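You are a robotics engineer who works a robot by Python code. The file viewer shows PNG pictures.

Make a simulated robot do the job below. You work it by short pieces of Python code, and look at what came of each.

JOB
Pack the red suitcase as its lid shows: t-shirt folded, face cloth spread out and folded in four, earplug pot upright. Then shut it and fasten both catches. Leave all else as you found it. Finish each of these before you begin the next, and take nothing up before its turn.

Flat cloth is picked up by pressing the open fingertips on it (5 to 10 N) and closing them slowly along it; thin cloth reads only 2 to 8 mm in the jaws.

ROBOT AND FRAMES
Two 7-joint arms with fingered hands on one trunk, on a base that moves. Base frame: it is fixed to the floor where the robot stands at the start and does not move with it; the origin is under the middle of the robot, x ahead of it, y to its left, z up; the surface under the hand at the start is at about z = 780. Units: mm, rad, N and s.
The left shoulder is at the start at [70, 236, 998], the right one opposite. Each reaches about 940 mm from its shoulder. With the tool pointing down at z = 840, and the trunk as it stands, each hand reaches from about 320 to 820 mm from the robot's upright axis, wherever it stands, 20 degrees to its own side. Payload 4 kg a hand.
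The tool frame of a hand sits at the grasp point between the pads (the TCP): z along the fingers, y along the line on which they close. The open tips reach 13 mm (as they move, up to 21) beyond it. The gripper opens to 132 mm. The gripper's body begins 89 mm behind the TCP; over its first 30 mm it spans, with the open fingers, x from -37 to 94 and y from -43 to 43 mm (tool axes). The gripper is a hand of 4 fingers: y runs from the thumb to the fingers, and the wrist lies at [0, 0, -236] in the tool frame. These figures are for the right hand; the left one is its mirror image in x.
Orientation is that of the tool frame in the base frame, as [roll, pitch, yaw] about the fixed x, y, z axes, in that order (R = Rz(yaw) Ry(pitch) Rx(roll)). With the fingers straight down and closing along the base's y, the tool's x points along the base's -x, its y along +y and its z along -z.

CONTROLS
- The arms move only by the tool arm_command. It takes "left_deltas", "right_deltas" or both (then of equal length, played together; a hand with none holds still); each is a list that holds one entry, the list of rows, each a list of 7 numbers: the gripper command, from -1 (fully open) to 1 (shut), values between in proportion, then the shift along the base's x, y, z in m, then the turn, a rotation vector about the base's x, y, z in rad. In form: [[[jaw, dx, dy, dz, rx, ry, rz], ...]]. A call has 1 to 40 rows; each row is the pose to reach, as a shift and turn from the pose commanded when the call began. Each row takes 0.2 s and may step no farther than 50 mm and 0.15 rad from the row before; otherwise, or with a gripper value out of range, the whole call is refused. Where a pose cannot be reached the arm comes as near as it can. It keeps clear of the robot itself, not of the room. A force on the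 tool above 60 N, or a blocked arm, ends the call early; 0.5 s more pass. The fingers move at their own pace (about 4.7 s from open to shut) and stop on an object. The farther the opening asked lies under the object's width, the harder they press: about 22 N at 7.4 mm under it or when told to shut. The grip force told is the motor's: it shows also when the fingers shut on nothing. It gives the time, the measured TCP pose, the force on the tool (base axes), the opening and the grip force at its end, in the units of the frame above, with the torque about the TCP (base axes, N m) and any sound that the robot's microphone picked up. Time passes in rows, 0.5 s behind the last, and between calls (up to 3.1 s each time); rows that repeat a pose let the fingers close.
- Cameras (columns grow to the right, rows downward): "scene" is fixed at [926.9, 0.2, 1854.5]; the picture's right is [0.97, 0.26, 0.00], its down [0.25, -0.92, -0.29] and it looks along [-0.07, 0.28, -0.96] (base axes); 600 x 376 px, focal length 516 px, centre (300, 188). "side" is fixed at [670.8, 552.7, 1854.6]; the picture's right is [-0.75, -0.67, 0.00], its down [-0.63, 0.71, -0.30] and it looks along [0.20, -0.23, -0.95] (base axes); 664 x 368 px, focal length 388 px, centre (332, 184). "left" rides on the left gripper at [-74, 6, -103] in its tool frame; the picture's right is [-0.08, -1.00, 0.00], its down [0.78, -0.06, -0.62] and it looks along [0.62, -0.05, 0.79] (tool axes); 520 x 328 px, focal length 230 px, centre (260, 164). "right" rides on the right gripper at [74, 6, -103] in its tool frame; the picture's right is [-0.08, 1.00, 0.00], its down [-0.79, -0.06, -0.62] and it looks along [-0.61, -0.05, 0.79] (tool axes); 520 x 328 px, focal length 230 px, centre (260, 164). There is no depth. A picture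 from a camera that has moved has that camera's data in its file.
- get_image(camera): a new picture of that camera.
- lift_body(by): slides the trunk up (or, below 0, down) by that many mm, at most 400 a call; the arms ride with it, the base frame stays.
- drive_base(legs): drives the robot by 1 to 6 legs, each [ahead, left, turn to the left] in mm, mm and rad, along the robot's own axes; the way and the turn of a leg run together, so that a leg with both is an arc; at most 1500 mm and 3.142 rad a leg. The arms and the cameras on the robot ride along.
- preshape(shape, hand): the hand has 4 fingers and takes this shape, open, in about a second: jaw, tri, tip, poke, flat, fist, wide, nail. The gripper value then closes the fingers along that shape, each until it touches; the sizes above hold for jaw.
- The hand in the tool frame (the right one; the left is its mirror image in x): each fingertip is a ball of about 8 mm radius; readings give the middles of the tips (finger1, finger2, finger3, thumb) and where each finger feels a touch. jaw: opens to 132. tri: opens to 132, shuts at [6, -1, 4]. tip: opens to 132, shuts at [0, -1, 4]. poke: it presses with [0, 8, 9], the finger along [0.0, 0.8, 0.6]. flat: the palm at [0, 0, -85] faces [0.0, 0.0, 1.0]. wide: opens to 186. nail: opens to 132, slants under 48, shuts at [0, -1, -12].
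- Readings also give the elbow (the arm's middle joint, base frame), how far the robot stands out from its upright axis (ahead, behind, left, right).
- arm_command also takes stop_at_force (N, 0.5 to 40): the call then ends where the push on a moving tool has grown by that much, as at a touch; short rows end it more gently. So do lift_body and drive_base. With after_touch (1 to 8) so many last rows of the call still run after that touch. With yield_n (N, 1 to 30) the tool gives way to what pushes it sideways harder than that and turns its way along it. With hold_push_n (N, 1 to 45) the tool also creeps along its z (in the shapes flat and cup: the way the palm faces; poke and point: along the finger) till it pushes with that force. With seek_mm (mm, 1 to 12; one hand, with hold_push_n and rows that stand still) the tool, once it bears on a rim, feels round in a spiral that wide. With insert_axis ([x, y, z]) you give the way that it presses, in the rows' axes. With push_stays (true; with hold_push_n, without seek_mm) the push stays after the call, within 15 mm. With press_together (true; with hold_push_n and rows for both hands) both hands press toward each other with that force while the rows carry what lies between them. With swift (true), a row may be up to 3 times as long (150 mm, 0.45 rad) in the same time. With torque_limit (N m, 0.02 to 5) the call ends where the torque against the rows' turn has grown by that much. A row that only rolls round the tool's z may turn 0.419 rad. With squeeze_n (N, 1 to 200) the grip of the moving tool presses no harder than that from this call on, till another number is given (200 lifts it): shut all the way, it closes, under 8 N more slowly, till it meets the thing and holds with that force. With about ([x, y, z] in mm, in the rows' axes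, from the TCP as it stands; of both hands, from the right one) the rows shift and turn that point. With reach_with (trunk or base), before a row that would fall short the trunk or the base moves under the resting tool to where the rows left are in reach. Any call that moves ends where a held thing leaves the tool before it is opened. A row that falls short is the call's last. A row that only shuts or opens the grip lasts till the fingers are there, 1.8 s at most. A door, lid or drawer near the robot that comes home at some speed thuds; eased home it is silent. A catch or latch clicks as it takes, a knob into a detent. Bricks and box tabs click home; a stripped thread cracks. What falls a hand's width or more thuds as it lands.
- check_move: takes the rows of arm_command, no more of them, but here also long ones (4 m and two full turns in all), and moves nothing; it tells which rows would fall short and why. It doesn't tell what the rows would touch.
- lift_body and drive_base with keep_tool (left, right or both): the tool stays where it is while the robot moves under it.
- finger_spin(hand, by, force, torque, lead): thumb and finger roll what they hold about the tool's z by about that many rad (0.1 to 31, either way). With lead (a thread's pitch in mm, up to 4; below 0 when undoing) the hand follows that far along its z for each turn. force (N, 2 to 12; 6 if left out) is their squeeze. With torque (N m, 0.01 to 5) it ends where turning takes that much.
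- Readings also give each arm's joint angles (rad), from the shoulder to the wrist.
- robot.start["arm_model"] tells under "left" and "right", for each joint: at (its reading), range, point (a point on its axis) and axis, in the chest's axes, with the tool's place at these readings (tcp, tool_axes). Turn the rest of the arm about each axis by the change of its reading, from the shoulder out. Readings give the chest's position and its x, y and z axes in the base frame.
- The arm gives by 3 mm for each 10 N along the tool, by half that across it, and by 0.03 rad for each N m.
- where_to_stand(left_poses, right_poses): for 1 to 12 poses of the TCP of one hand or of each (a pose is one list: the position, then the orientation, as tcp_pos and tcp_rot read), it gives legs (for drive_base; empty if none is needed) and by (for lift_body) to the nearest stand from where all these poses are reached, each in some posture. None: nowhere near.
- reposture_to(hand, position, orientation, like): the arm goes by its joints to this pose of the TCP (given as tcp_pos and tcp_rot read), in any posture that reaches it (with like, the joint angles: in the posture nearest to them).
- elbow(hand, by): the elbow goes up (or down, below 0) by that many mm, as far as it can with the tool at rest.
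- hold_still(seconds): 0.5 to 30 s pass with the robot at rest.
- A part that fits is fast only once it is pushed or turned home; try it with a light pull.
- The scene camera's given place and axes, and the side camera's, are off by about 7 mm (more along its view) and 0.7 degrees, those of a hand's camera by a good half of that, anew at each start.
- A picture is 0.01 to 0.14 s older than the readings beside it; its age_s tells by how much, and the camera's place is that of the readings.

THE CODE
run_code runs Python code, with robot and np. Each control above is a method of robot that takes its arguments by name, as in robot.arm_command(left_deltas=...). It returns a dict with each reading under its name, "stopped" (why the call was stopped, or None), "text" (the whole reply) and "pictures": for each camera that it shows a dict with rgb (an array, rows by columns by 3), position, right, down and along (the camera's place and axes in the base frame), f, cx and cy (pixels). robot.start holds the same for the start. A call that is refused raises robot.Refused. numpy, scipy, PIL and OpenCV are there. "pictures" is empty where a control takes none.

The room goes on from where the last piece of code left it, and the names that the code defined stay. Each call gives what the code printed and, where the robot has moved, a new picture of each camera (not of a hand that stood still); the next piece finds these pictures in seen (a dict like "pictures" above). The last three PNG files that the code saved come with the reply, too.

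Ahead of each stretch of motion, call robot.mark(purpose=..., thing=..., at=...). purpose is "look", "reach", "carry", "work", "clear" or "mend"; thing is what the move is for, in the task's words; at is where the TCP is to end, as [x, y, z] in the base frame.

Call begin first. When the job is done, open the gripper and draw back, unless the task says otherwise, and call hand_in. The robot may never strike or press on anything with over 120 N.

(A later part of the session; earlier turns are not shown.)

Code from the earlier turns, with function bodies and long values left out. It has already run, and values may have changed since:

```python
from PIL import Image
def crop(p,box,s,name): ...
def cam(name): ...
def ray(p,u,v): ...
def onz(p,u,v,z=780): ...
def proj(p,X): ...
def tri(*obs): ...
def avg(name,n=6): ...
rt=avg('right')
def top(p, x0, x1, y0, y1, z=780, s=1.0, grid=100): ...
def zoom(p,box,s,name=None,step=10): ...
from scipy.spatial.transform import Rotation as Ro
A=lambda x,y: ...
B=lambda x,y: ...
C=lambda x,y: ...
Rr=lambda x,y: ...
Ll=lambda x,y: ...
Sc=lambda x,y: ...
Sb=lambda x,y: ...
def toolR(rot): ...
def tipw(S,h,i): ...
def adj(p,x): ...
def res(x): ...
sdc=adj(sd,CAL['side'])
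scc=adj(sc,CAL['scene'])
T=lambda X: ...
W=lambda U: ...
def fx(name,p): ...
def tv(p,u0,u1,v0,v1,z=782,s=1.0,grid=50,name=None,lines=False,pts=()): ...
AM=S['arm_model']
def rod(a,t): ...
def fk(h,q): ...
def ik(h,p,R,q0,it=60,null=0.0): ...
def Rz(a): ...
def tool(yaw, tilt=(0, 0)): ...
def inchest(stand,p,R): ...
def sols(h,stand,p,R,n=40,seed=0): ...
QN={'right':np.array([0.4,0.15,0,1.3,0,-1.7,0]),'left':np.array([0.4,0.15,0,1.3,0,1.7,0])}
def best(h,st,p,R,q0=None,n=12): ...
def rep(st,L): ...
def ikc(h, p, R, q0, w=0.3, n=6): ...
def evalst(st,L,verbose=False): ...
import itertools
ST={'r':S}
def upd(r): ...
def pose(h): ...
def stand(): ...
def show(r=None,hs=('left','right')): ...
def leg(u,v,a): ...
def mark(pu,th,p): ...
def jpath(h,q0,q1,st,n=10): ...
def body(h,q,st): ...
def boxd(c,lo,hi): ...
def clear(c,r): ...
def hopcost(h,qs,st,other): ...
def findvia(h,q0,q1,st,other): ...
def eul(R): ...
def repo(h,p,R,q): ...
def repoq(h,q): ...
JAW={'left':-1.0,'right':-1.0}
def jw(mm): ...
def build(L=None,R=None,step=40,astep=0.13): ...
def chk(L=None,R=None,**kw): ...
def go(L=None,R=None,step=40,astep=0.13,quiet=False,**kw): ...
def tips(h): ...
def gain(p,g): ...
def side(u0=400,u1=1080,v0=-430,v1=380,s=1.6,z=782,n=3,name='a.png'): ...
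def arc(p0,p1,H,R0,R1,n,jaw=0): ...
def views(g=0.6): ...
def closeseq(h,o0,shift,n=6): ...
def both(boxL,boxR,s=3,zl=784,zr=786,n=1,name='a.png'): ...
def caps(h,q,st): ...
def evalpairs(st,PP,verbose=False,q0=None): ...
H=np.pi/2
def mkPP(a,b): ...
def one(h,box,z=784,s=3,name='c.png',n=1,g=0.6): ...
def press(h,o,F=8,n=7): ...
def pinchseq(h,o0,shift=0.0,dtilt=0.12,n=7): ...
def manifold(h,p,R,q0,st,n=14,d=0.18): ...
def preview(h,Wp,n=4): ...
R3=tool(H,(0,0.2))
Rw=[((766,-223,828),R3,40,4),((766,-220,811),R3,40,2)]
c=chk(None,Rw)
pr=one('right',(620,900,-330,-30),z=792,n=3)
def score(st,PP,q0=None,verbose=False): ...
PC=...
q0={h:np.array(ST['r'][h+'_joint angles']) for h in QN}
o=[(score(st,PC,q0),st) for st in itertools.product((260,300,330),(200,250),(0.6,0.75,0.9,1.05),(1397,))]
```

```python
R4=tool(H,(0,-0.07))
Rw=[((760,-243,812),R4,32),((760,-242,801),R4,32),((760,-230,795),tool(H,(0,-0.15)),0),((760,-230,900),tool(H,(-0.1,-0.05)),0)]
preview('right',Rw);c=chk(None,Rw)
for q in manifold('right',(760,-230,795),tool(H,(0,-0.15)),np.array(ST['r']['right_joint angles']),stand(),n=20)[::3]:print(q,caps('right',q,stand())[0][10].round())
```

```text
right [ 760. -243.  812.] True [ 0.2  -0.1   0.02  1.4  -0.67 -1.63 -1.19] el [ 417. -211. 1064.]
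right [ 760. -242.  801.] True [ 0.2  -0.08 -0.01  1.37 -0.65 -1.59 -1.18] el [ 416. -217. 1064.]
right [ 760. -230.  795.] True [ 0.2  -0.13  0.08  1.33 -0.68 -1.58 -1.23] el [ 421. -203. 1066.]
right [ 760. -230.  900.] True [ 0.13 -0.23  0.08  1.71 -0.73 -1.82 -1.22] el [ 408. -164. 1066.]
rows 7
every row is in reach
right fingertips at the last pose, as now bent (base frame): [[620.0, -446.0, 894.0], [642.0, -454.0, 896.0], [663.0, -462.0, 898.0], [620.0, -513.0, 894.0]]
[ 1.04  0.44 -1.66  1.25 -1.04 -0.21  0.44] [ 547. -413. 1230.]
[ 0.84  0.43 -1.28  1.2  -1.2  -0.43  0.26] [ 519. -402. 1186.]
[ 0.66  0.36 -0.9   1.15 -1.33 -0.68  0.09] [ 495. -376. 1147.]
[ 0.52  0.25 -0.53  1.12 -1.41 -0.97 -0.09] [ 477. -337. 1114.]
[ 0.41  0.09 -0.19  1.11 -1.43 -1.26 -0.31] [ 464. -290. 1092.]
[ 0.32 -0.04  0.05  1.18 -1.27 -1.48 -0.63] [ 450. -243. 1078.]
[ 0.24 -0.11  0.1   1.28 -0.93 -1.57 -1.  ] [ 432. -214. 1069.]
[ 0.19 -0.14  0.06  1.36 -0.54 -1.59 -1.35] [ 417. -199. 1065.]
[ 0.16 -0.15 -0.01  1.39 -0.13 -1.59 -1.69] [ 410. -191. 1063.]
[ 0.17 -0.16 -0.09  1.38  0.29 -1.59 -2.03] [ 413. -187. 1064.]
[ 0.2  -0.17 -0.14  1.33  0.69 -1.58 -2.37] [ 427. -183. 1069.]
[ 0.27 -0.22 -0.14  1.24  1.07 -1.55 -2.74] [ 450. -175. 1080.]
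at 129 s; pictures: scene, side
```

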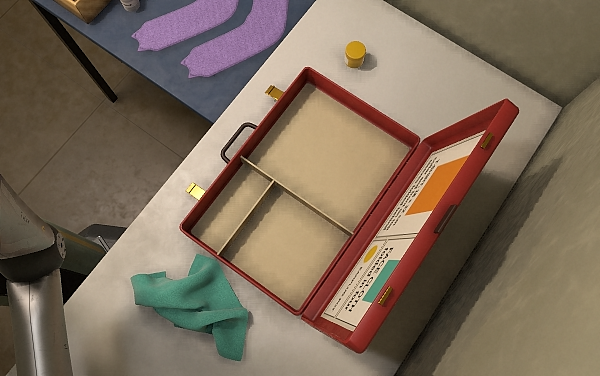

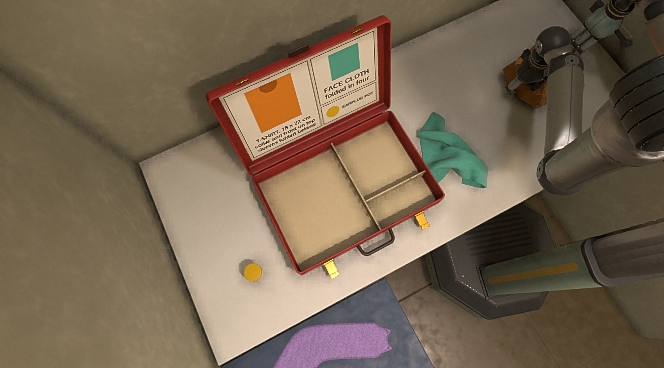

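```python
r=go(None,[((760,-243,812),R4,32),((760,-242,800),R4,32)],step=18,quiet=True)
r=press('right',32,7,8)
a=tv(gain(avg('right',1),0.6),680,880,-320,-140,s=3,grid=25,z=786,pts=tips('right'));Image.fromarray(a).save('a.png')
if ST['r']['right_wrist_force'][2]>3.5:
    mark('carry','t-shirt',(760,-230,795))
    sl=pinchseq('left',44,16,0.1,n=8);sr=pinchseq('right',32,11,0.08,n=8)
    c=chk(sl,sr)
    if 'every row' in c['text']:
        r=go(sl,sr,hold_push_n=8,squeeze_n=12)
        print(ST['r']['left_fingertips'],ST['r']['right_fingertips']);views()
```

```text
| right_touch: [-, -, -, [1.0, -28.4, 15.0]]
 | right joints allow a turn about the tool's z of: [3.316, -4.014]
t 132.0 stand [ 315.32   29.79   -0.29 1396.9 ]
right [ 761.  -241.4  796.4] z [-0.    0.07 -1.  ] y [-0.    1.    0.07] F [-1.2  0.2  6.2] open 31.6 grip 0.1 el [ 416. -217. 1063.] q [ 0.19 -0.08 -0.01  1.38 -0.65 -1.59 -1.18]
rows 11
every row is in reach
left fingertips at the last pose, as now bent (base frame): [[629.0, -349.0, 798.0], [650.0, -357.0, 798.0], [672.0, -365.0, 798.0], [671.0, -301.0, 785.0]]
right fingertips at the last pose, as now bent (base frame): [[617.0, -452.0, 792.0], [639.0, -460.0, 792.0], [660.0, -468.0, 792.0], [622.0, -506.0, 785.0]]
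STOPPED stopped in row 5 (right hand): the arm was blocked; the commanded pose is now the measured one
 | left joints allow a turn about the tool's z of: [4.712, 0.0]
 | right joints allow a turn about the tool's z of: [2.967, -4.014]
 | the left upper arm leant on something, up to 56 N
 | hardest press of base, trunk or arm so far: 56 N
 | stops so far: 1
 | stopped in row 5 (right hand): the arm was blocked; the commanded pose is now the measured one
t 133.4 stand [ 315.35   29.69   -0.29 1396.9 ]
left [736.8 -62.7 799.2] z [ 0.   -0.18 -0.98] y [-0.   -0.98  0.18] F [-3.9 -1.2  5.9] open 20.5 grip 3.3 el [ 436.  170. 1055.] q [-0.08 -0.16 -0.37  1.63  0.44 -1.49 -1.37]
right [ 761.  -235.4  794.9] z [ 0.    0.11 -0.99] y [-0.    0.99  0.11] F [-0.5  1.   0.8] open 17.1 grip 12.2 el [ 417. -208. 1063.] q [ 0.18 -0.11  0.04  1.37 -0.67 -1.58 -1.2 ]
[[-23.2, 18.7, 6.2], [0.0, 20.7, 5.1], [23.6, 20.9, 6.6], [-0.2, -19.0, 4.2]] [[22.8, 13.8, 2.4], [0.5, 12.9, 3.0], [-23.0, 14.3, 3.8], [-0.6, -7.9, -1.2]]
at 134 s; hardest press of base, trunk or arm so far: 56 N; pictures: scene, right, left, side, a.png, b.png
```

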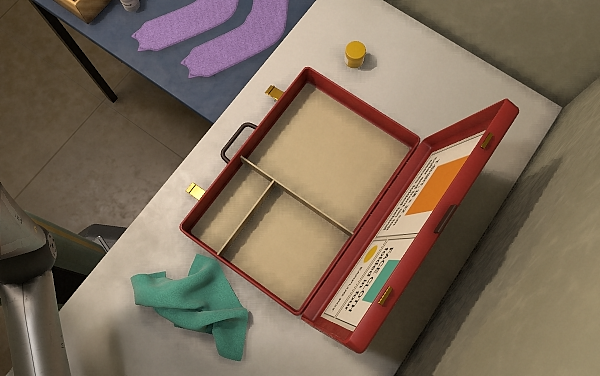

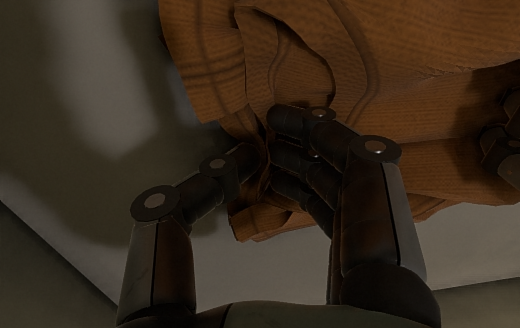

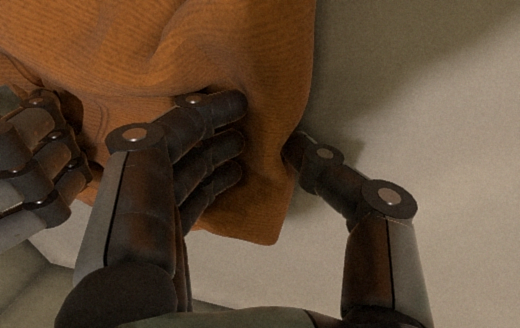

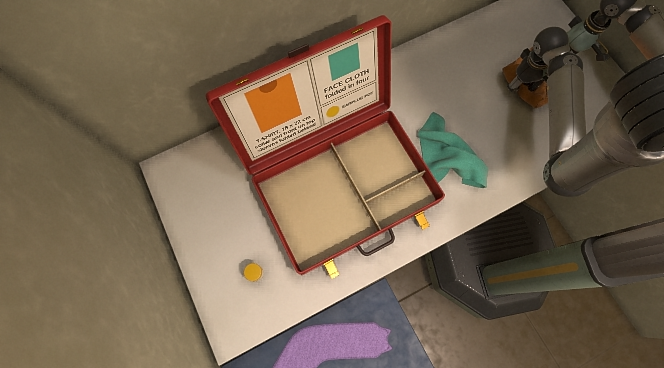

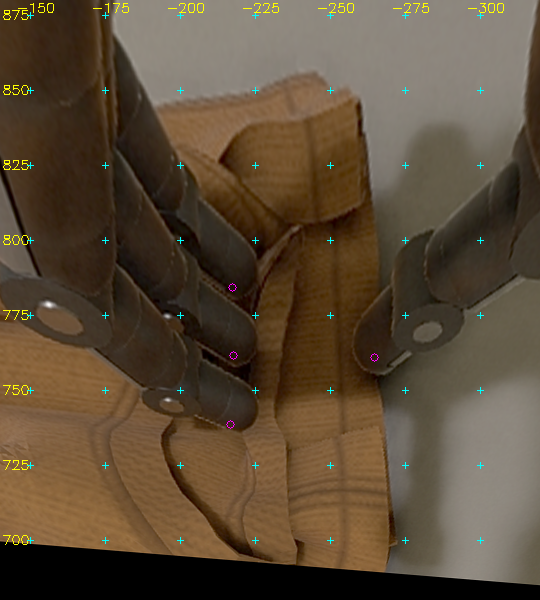

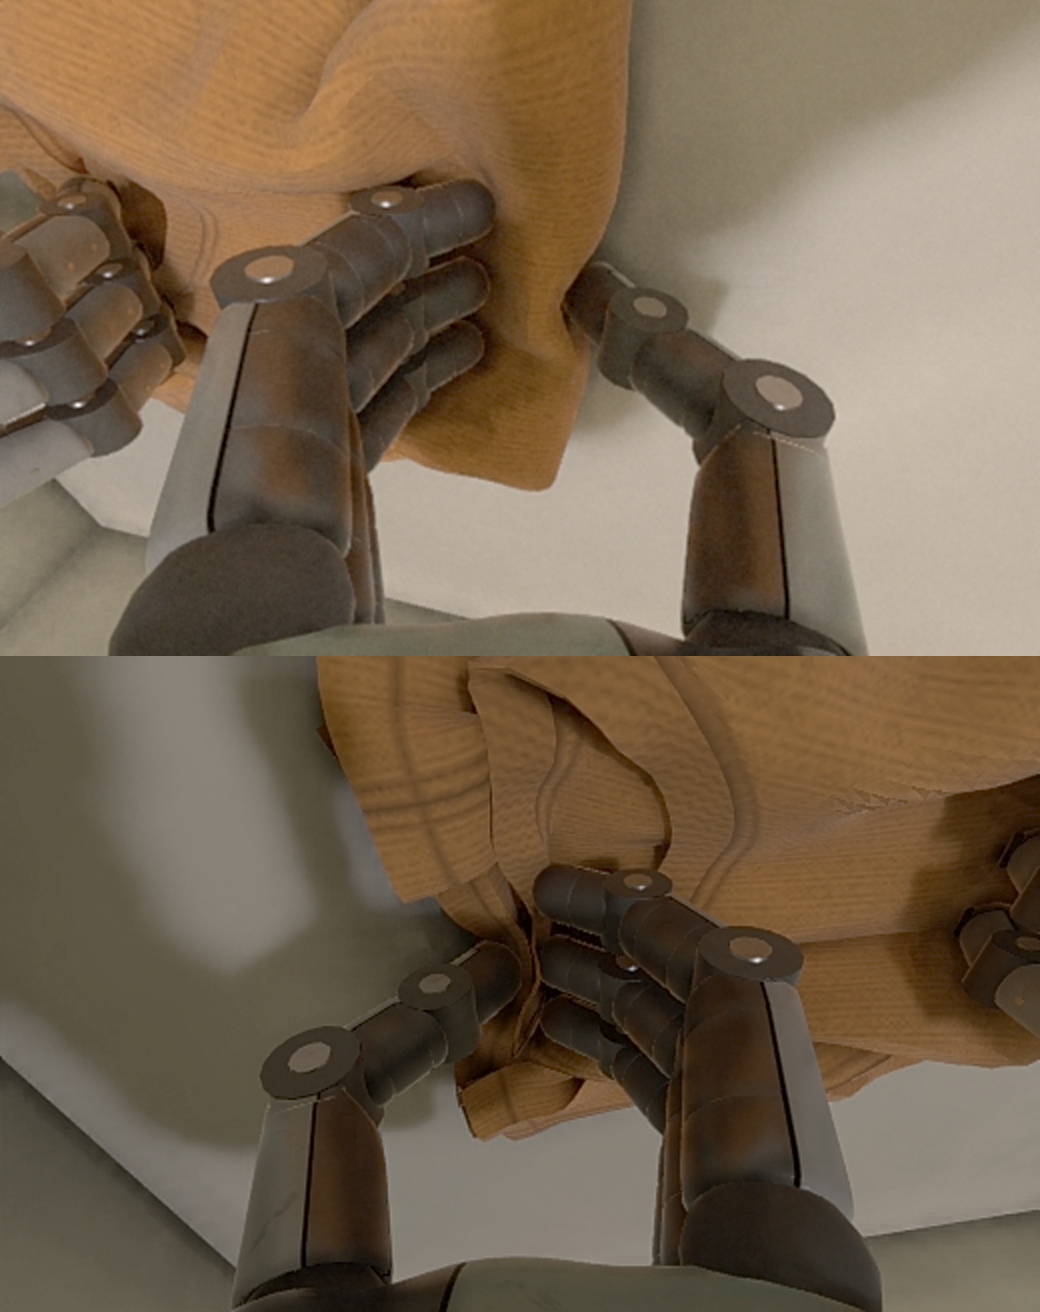

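```python
def elc(h,q):return fk(h,q)[2][3]
def preview(h,Wp,n=4,quiet=False):
    st=stand();q=np.array(ST['r'][h+'_joint angles']);p0,R0=pose(h);mn=999;allok=True
    for w in Wp:
        p=p0 if w[0] is None else np.array(w[0],float);R=R0 if w[1] is None else w[1];rv=Ro.from_matrix(R@R0.T).as_rotvec()
        for s in np.arange(1,n+1)/n:
            pc,Rc=inchest(st,p0+(p-p0)*s,Ro.from_rotvec(rv*s).as_matrix()@R0);q,ok=ik(h,pc,Rc,q)
            e=elc(h,q);allok&=ok
            mn=min(mn,np.hypot(abs(e[1])-110,max(0,e[0]-130))+110)
        p0,R0=p,R
        if not quiet:print(h,p.round(),ok,q,'el',caps(h,q,st)[0][10].round(),'chest',e.round())
    return round(mn) if allok else -1
print('now',elc('left',np.array(ST['r']['left_joint angles'])).round(),elc('right',np.array(ST['r']['right_joint angles'])).round())
JAW['left']=jw(20);JAW['right']=jw(12)
Lw=[((737,-62,799),tool(-H,(0,0.12)),12),((737,-62,798.5),tool(-H,(0,0.07)),6),((737,-62,798),tool(-H,(0,0.04)),0),(None,None,0,3)]
Rw=[((761,-233,795),None,6),((761,-230,795),None,0),((761,-227,795),None,0),(None,None,0,3)]
print(preview('left',Lw),preview('right',Rw))
mark('mend','t-shirt',(737,-62,798))
r=go(Lw,Rw,squeeze_n=12)
print(ST['r']['left_fingertips'],ST['r']['right_fingertips']);views()
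```

```text
now [  71.  168. -341.] [ 162. -200. -334.]
left [737. -62. 799.] True [-0.02 -0.12 -0.45  1.58  0.48 -1.53 -1.31] el [ 454.  177. 1054.] chest [  91.  181. -343.]
left [737. -62. 798.] True [ 0.03 -0.08 -0.52  1.55  0.5  -1.56 -1.26] el [ 470.  183. 1054.] chest [ 104.  191. -343.]
left [737. -62. 798.] True [ 0.05 -0.06 -0.56  1.53  0.52 -1.58 -1.24] el [ 479.  186. 1054.] chest [ 112.  196. -343.]
left [737. -62. 798.] True [ 0.05 -0.06 -0.56  1.53  0.52 -1.58 -1.24] el [ 479.  186. 1054.] chest [ 112.  196. -343.]
right [ 761. -233.  795.] True [ 0.2  -0.1   0.02  1.34 -0.66 -1.57 -1.2 ] el [ 419. -211. 1065.] chest [ 168. -201. -332.]
right [ 761. -230.  795.] True [ 0.2  -0.11  0.02  1.34 -0.66 -1.57 -1.19] el [ 418. -210. 1065.] chest [ 167. -201. -332.]
right [ 761. -227.  795.] True [ 0.2  -0.11  0.01  1.34 -0.66 -1.57 -1.19] el [ 418. -210. 1065.] chest [ 167. -200. -332.]
right [ 761. -227.  795.] True [ 0.2  -0.11  0.01  1.34 -0.66 -1.57 -1.19] el [ 418. -210. 1065.] chest [ 167. -200. -332.]
169 207
 | left joints allow a turn about the tool's z of: [3.491, -1.222]
 | right joints allow a turn about the tool's z of: [2.793, -4.014]
 | the left upper arm leant on something, up to 26 N
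 | hardest press of base, trunk or arm so far: 56 N
 | stops so far: 1
t 135.2 stand [ 315.32   29.79   -0.29 1397.  ]
left [736.2 -64.4 799.4] z [ 0.   -0.04 -1.  ] y [-0.   -1.    0.04] F [-2.6 -1.9  7.9] open 9.9 grip 11.8 el [ 481.  190. 1053.] q [ 0.04 -0.05 -0.59  1.55  0.53 -1.58 -1.22]
right [ 760.9 -227.8  795.4] z [ 0.    0.11 -0.99] y [0.   0.99 0.11] F [-0.9  0.9  3.7] open 6.5 grip 12.1 el [ 416. -207. 1063.] q [ 0.18 -0.11  0.02  1.38 -0.67 -1.58 -1.19]
[[-22.8, 8.9, 4.0], [-0.4, 13.2, 3.9], [23.0, 10.6, 4.1], [0.8, -7.2, -0.1]] [[23.3, 8.3, 3.2], [0.1, 10.7, 4.4], [-22.8, 7.1, 4.6], [0.2, -7.1, 0.9]]
at 136 s; hardest press of base, trunk or arm so far: 56 N; pictures: scene, right, left, side, b.png
```

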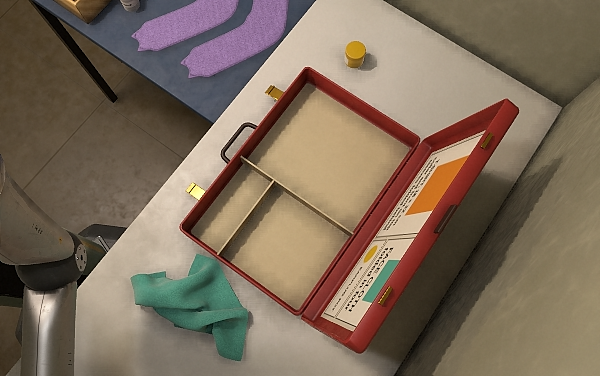

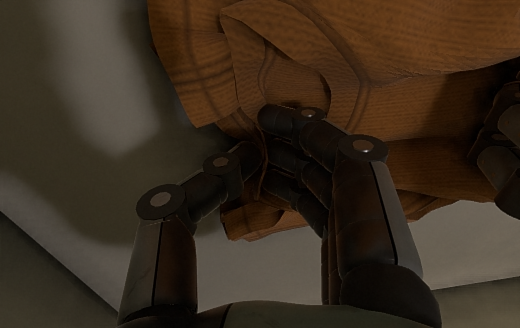

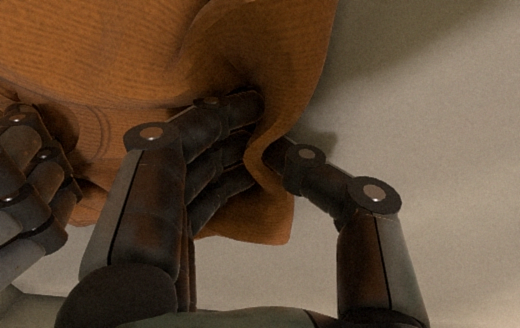

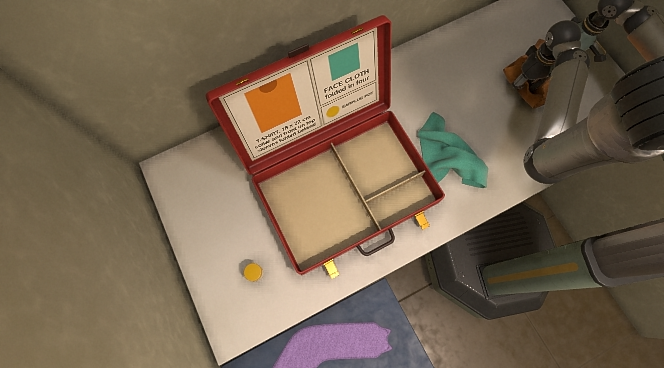

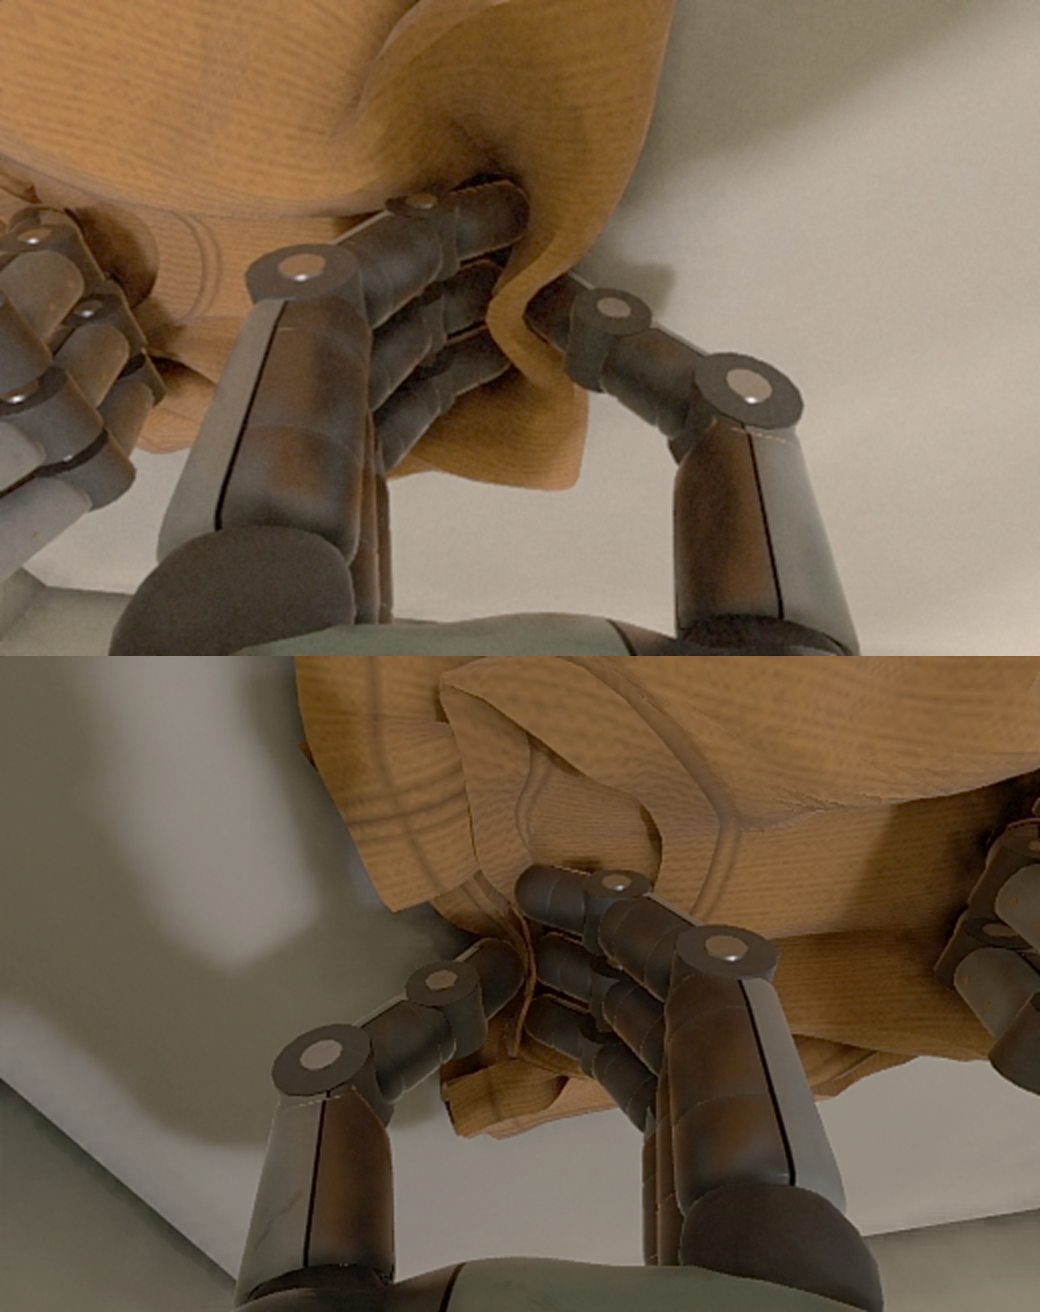

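```python
pL,RL=pose('left');pR,RR=pose('right');DV=pR-pL;print(DV)
for dp,tl,tr in(((-10,15,115),(-0.1,-0.05),(-0.1,0.05)),((-20,0,115),(-0.15,-0.05),(-0.15,0.08)),((-20,-10,115),(-0.2,-0.05),(-0.2,0.1))):
    Lw=[(pL+[0,0,25],None,0),(pL+dp,tool(-H,tl),0)];Rw=[(pR+[0,0,29],None,0),(pR+dp+[0,0,4],tool(H,tr),0)]
    print(preview('left',Lw),preview('right',Rw))
def lid_d(c):
    # distance of points to the open lid, as a slab leaning back
    c=np.atleast_2d(c);a=np.array([0.263,0,0.965]);n=np.array([0.965,0,-0.263]);d=c-[837,0,838]
    loc=np.c_[d@n,c[:,1],d@a];return boxd(loc,(0,348,0),(45,800,312))
def sweep(sts,pts):
    s0=stand();rel=(pts-[s0[0],s0[1],0])@Rz(s0[2]);mn=999;cur=np.array(s0[:3])
    for t in sts:
        th=t[2]-cur[2];d=(Rz(cur[2]).T@np.array([t[0]-cur[0],t[1]-cur[1],0]))[:2]
        Vf=lambda a:np.array([[np.sin(a),-(1-np.cos(a))],[1-np.cos(a),np.sin(a)]])/a if abs(a)>1e-5 else np.eye(2)
        tw=np.linalg.solve(Vf(th),d)
        for s in np.linspace(0,1,21):
            o=cur[:2]+(Rz(cur[2])[:2,:2]@(Vf(th*s)@tw*s));P_=rel@Rz(cur[2]+th*s).T+[o[0],o[1],0]
            mn=min(mn,lid_d(P_).min())
        cur=np.array(t);print(t,round(mn),P_[:2].round())
    return mn
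pk=np.array([pL+[-20,0,115],pR+[-20,0,115],[830,-270,890],[810,-40,890],[790,-290,930],[770,-230,1140]])
sweep([(325,255,0.9)],pk);sweep([(290,60,0.6),(325,255,0.9)],pk);sweep([(270,110,0.55),(325,255,0.9)],pk)
```

```text
[  24.77 -163.45   -4.  ]
left [736. -64. 824.] True [ 0.07 -0.03 -0.61  1.6   0.53 -1.66 -1.2 ] el [ 487.  194. 1054.] chest [ 118.  206. -343.]
left [726. -49. 914.] True [ 0.24  0.19 -0.91  1.87  0.57 -1.94 -0.93] el [ 555.  245. 1067.] chest [ 168.  275. -330.]
right [ 761. -228.  824.] True [ 0.19 -0.16  0.06  1.43 -0.68 -1.67 -1.21] el [ 419. -194. 1066.] chest [ 164. -184. -331.]
right [ 751. -213.  914.] True [ 0.1  -0.17 -0.09  1.78 -0.7  -1.86 -1.09] el [ 394. -178. 1060.] chest [ 135. -177. -337.]
199 177
left [736. -64. 824.] True [ 0.07 -0.03 -0.61  1.6   0.53 -1.66 -1.2 ] el [ 487.  194. 1054.] chest [ 118.  206. -343.]
left [716. -64. 914.] True [ 0.28  0.2  -1.01  1.88  0.58 -1.91 -0.85] el [ 566.  245. 1070.] chest [ 178.  278. -327.]
right [ 761. -228.  824.] True [ 0.19 -0.16  0.06  1.43 -0.68 -1.67 -1.21] el [ 419. -194. 1066.] chest [ 164. -184. -331.]
right [ 741. -228.  914.] True [ 0.06 -0.12 -0.1   1.85 -0.71 -1.82 -1.08] el [ 374. -190. 1055.] chest [ 119. -194. -342.]
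199 186
left [736. -64. 824.] True [ 0.07 -0.03 -0.61  1.6   0.53 -1.66 -1.2 ] el [ 487.  194. 1054.] chest [ 118.  206. -343.]
left [716. -74. 914.] True [ 0.32  0.21 -1.09  1.87  0.59 -1.89 -0.79] el [ 577.  243. 1075.] chest [ 190.  280. -322.]
right [ 761. -228.  824.] True [ 0.19 -0.16  0.06  1.43 -0.68 -1.67 -1.21] el [ 419. -194. 1066.] chest [ 164. -184. -331.]
right [ 741. -238.  914.] True [ 0.04 -0.06 -0.12  1.88 -0.72 -1.76 -1.05] el [ 362. -204. 1052.] chest [ 112. -211. -345.]
199 188
(325, 255, 0.9) 0 [[561. 592. 914.]
 [722. 554. 910.]]
(290, 60, 0.6) 77 [[615. 312. 914.]
 [758. 229. 910.]]
(325, 255, 0.9) 7 [[561. 592. 914.]
 [722. 554. 910.]]
(270, 110, 0.55) 57 [[608. 346. 914.]
 [746. 255. 910.]]
(325, 255, 0.9) 13 [[561. 592. 914.]
 [722. 554. 910.]]
at 136 s; hardest press of base, trunk or arm so far: 56 N; pictures: none, as the robot has not moved
```

```python
dp=np.array([-20,-5,112.])
Lw=[(pL+[0,0,25],tool(-H,(0,0.0)),0,3),(pL+dp,tool(-H,(-0.15,0)),0,6)];Rw=[(pR+[0,-2,29],tool(H,(0,-0.02)),0,3),(pR+dp+[0,-3,4],tool(H,(-0.15,0.05)),0,6)]
print(preview('left',Lw),preview('right',Rw));c=chk(Lw,Rw)
mark('carry','t-shirt',(770,676,805))
if 'every row' in c['text']:
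    r=go(Lw,Rw);views();p=fx('side',avg('side',2));zoom(gain(p,0.7),(430,0,664,170),5,'a.png',20)
```

```text
left [736. -64. 824.] True [ 0.11 -0.01 -0.66  1.58  0.55 -1.69 -1.17] el [ 500.  195. 1056.] chest [ 130.  211. -341.]
left [716. -69. 911.] True [ 0.24  0.19 -0.98  1.89  0.6  -1.86 -0.89] el [ 553.  246. 1066.] chest [ 166.  275. -331.]
right [ 761. -230.  824.] True [ 0.19 -0.09 -0.07  1.45 -0.64 -1.67 -1.13] el [ 414. -212. 1064.] chest [ 163. -203. -333.]
right [ 741. -236.  911.] True [ 0.05 -0.14 -0.04  1.85 -0.7  -1.8  -1.15] el [ 374. -184. 1056.] chest [ 118. -188. -341.]
200 188
rows 9
every row is in reach
left fingertips at the last pose, as now bent (base frame): [[623.0, -315.0, 900.0], [643.0, -327.0, 904.0], [665.0, -333.0, 908.0], [649.0, -308.0, 907.0]]
right fingertips at the last pose, as now bent (base frame): [[593.0, -466.0, 902.0], [615.0, -472.0, 904.0], [635.0, -483.0, 909.0], [608.0, -488.0, 909.0]]
 | left joints allow a turn about the tool's z of: [2.793, -4.189]
 | right joints allow a turn about the tool's z of: [5.236, -0.175]
 | hardest press of base, trunk or arm so far: 56 N
 | stops so far: 1
t 137.9 stand [ 315.32   29.79   -0.29 1397.4 ]
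left [716.7 -67.1 908. ] z [ 0.14  0.   -0.99] y [ 0. -1. -0.] F [-2.8 -0.2  2. ] open 2.2 grip 11.5 el [ 557.  250. 1065.] q [ 0.23  0.2  -0.99  1.9   0.6  -1.86 -0.87]
right [ 740.6 -235.8  909.9] z [ 0.15 -0.05 -0.99] y [ 0.    1.   -0.05] F [-0.5  0.4 -0.9] open 3.4 grip 11.9 el [ 372. -182. 1055.] q [ 0.03 -0.14 -0.04  1.87 -0.7  -1.8  -1.15]
at 138 s; hardest press of base, trunk or arm so far: 56 N; pictures: scene, right, left, side, b.png, a.png
```

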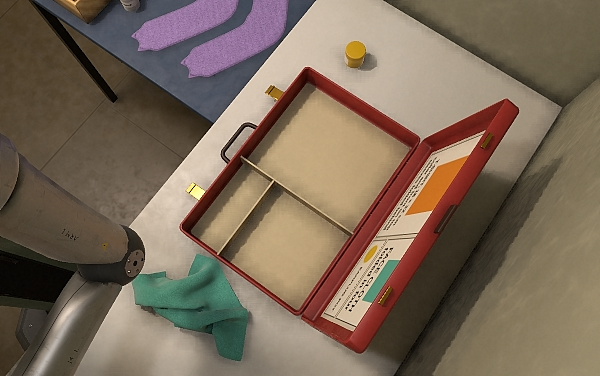

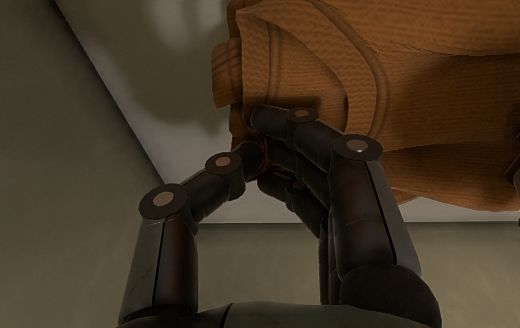

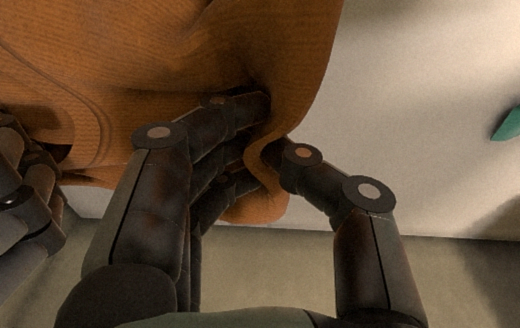

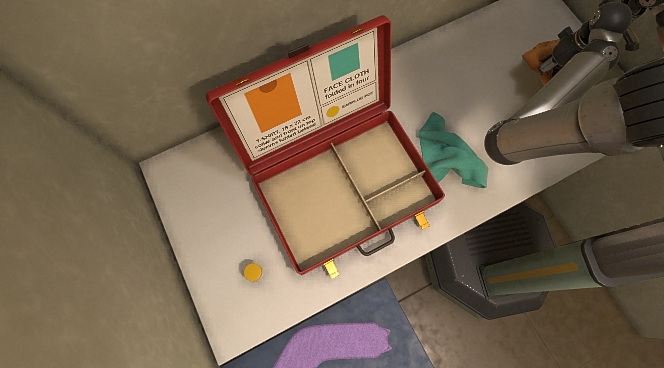

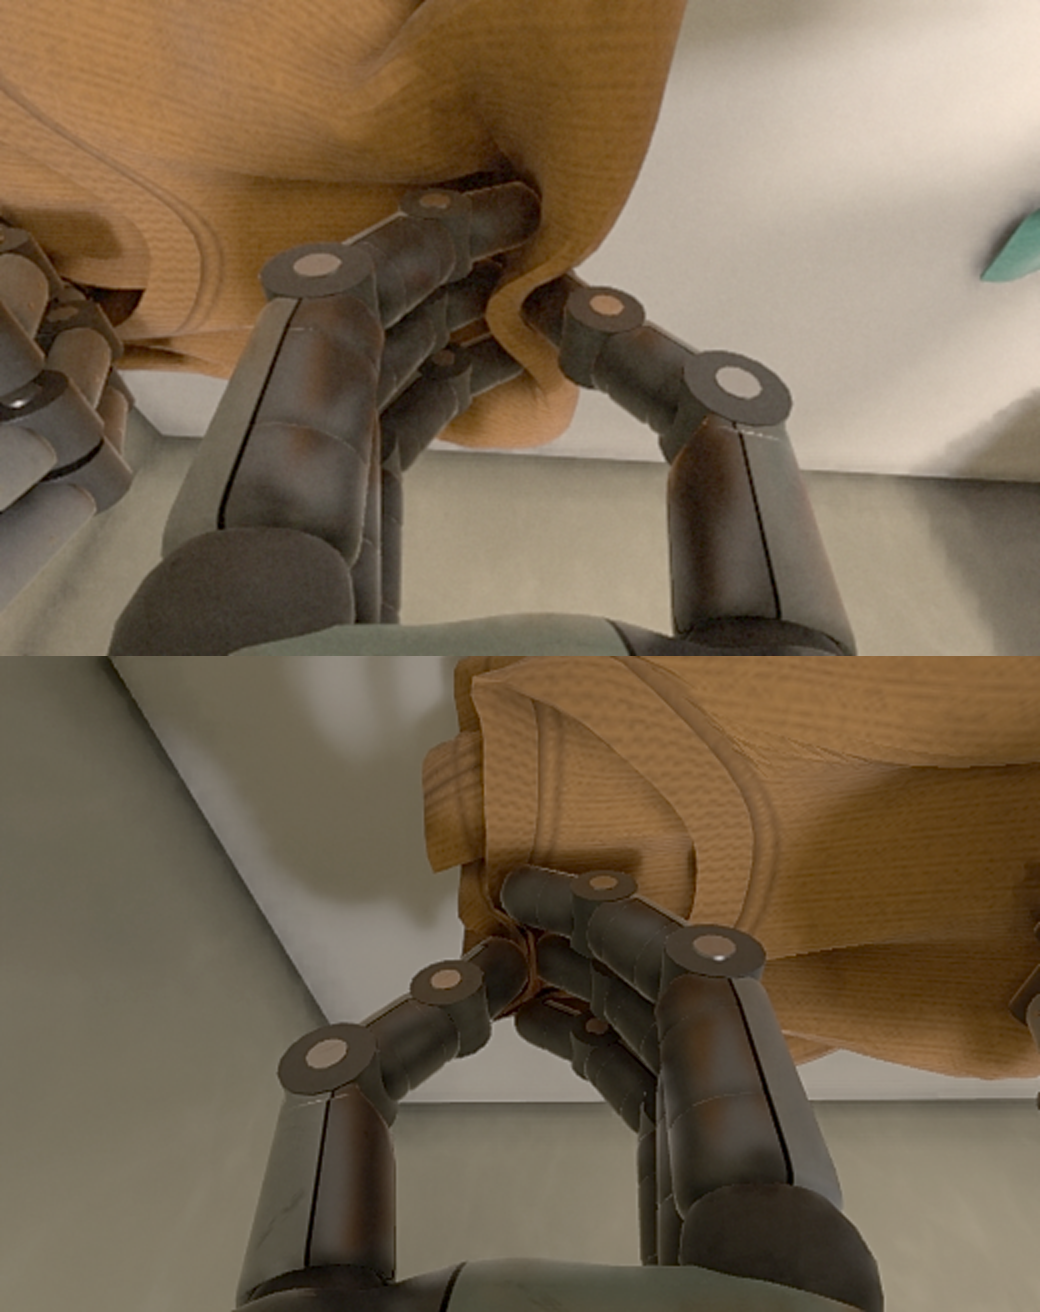

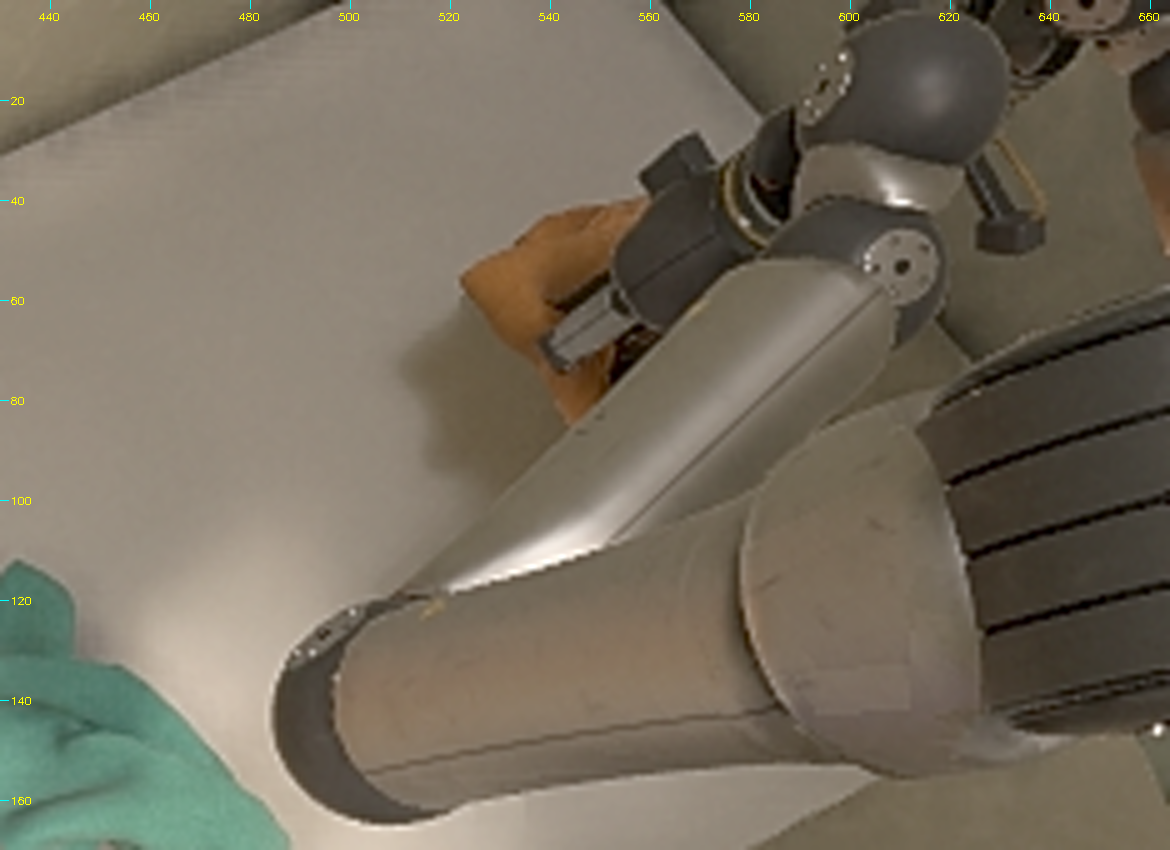

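```python
r=upd(robot.lift_body(by=55))
s0=stand();l1=leg(280,70,0.6)
def leg2(a,b):
    th=b[2]-a[2];d=(Rz(a[2]).T@np.array([b[0]-a[0],b[1]-a[1],0]))[:2]
    if abs(th)>1e-4:d=np.linalg.solve(np.array([[np.sin(th),-(1-np.cos(th))],[1-np.cos(th),np.sin(th)]])/th,d)
    return [float(d[0]),float(d[1]),float(th)]
pk=np.array([pose('left')[0],pose('right')[0],[830,-270,940],[810,-40,940],[790,-290,985],[740,-230,1190]])
if sweep([(280,70,0.6),(310,255,0.9)],pk)>25:
    r=upd(robot.drive_base(legs=[l1,leg2((280,70,0.6),(310,255,0.9))]));show(r)
    views();zoom(gain(fx('scene',avg('scene',2)),0.7),(150,20,480,330),4,'a.png',20);zoom(gain(fx('side',avg('side',2)),0.7),(230,100,480,320),5,'c.png',20)
```

```text
(280, 70, 0.6) 72 [[608. 320. 963.]
 [754. 233. 964.]]
(310, 255, 0.9) 30 [[549. 591. 963.]
 [715. 551. 964.]]
 | hardest press of base, trunk or arm so far: 56 N
 | stops so far: 1
t 144.4 stand [ 310.01  256.23    0.93 1452.  ]
left [539.7 595.1 963.2] z [ 0.05  0.13 -0.99] y [ 0.94 -0.35 -0.  ] F [-1.4 -2.3  2.4] open 1.6 grip 12.1 el [ 187.  556. 1120.] q [ 0.23  0.2  -0.99  1.9   0.6  -1.87 -0.87]
right [706.7 558.9 964.7] z [ 0.1   0.12 -0.99] y [-0.93  0.35 -0.05] F [-0.9 -0.4 -1.1] open 0.0 grip 12.0 el [ 527.  232. 1109.] q [ 0.03 -0.13 -0.04  1.87 -0.69 -1.8  -1.15]
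at 147 s; hardest press of base, trunk or arm so far: 56 N; pictures: scene, right, left, side, b.png, a.png, c.png
```

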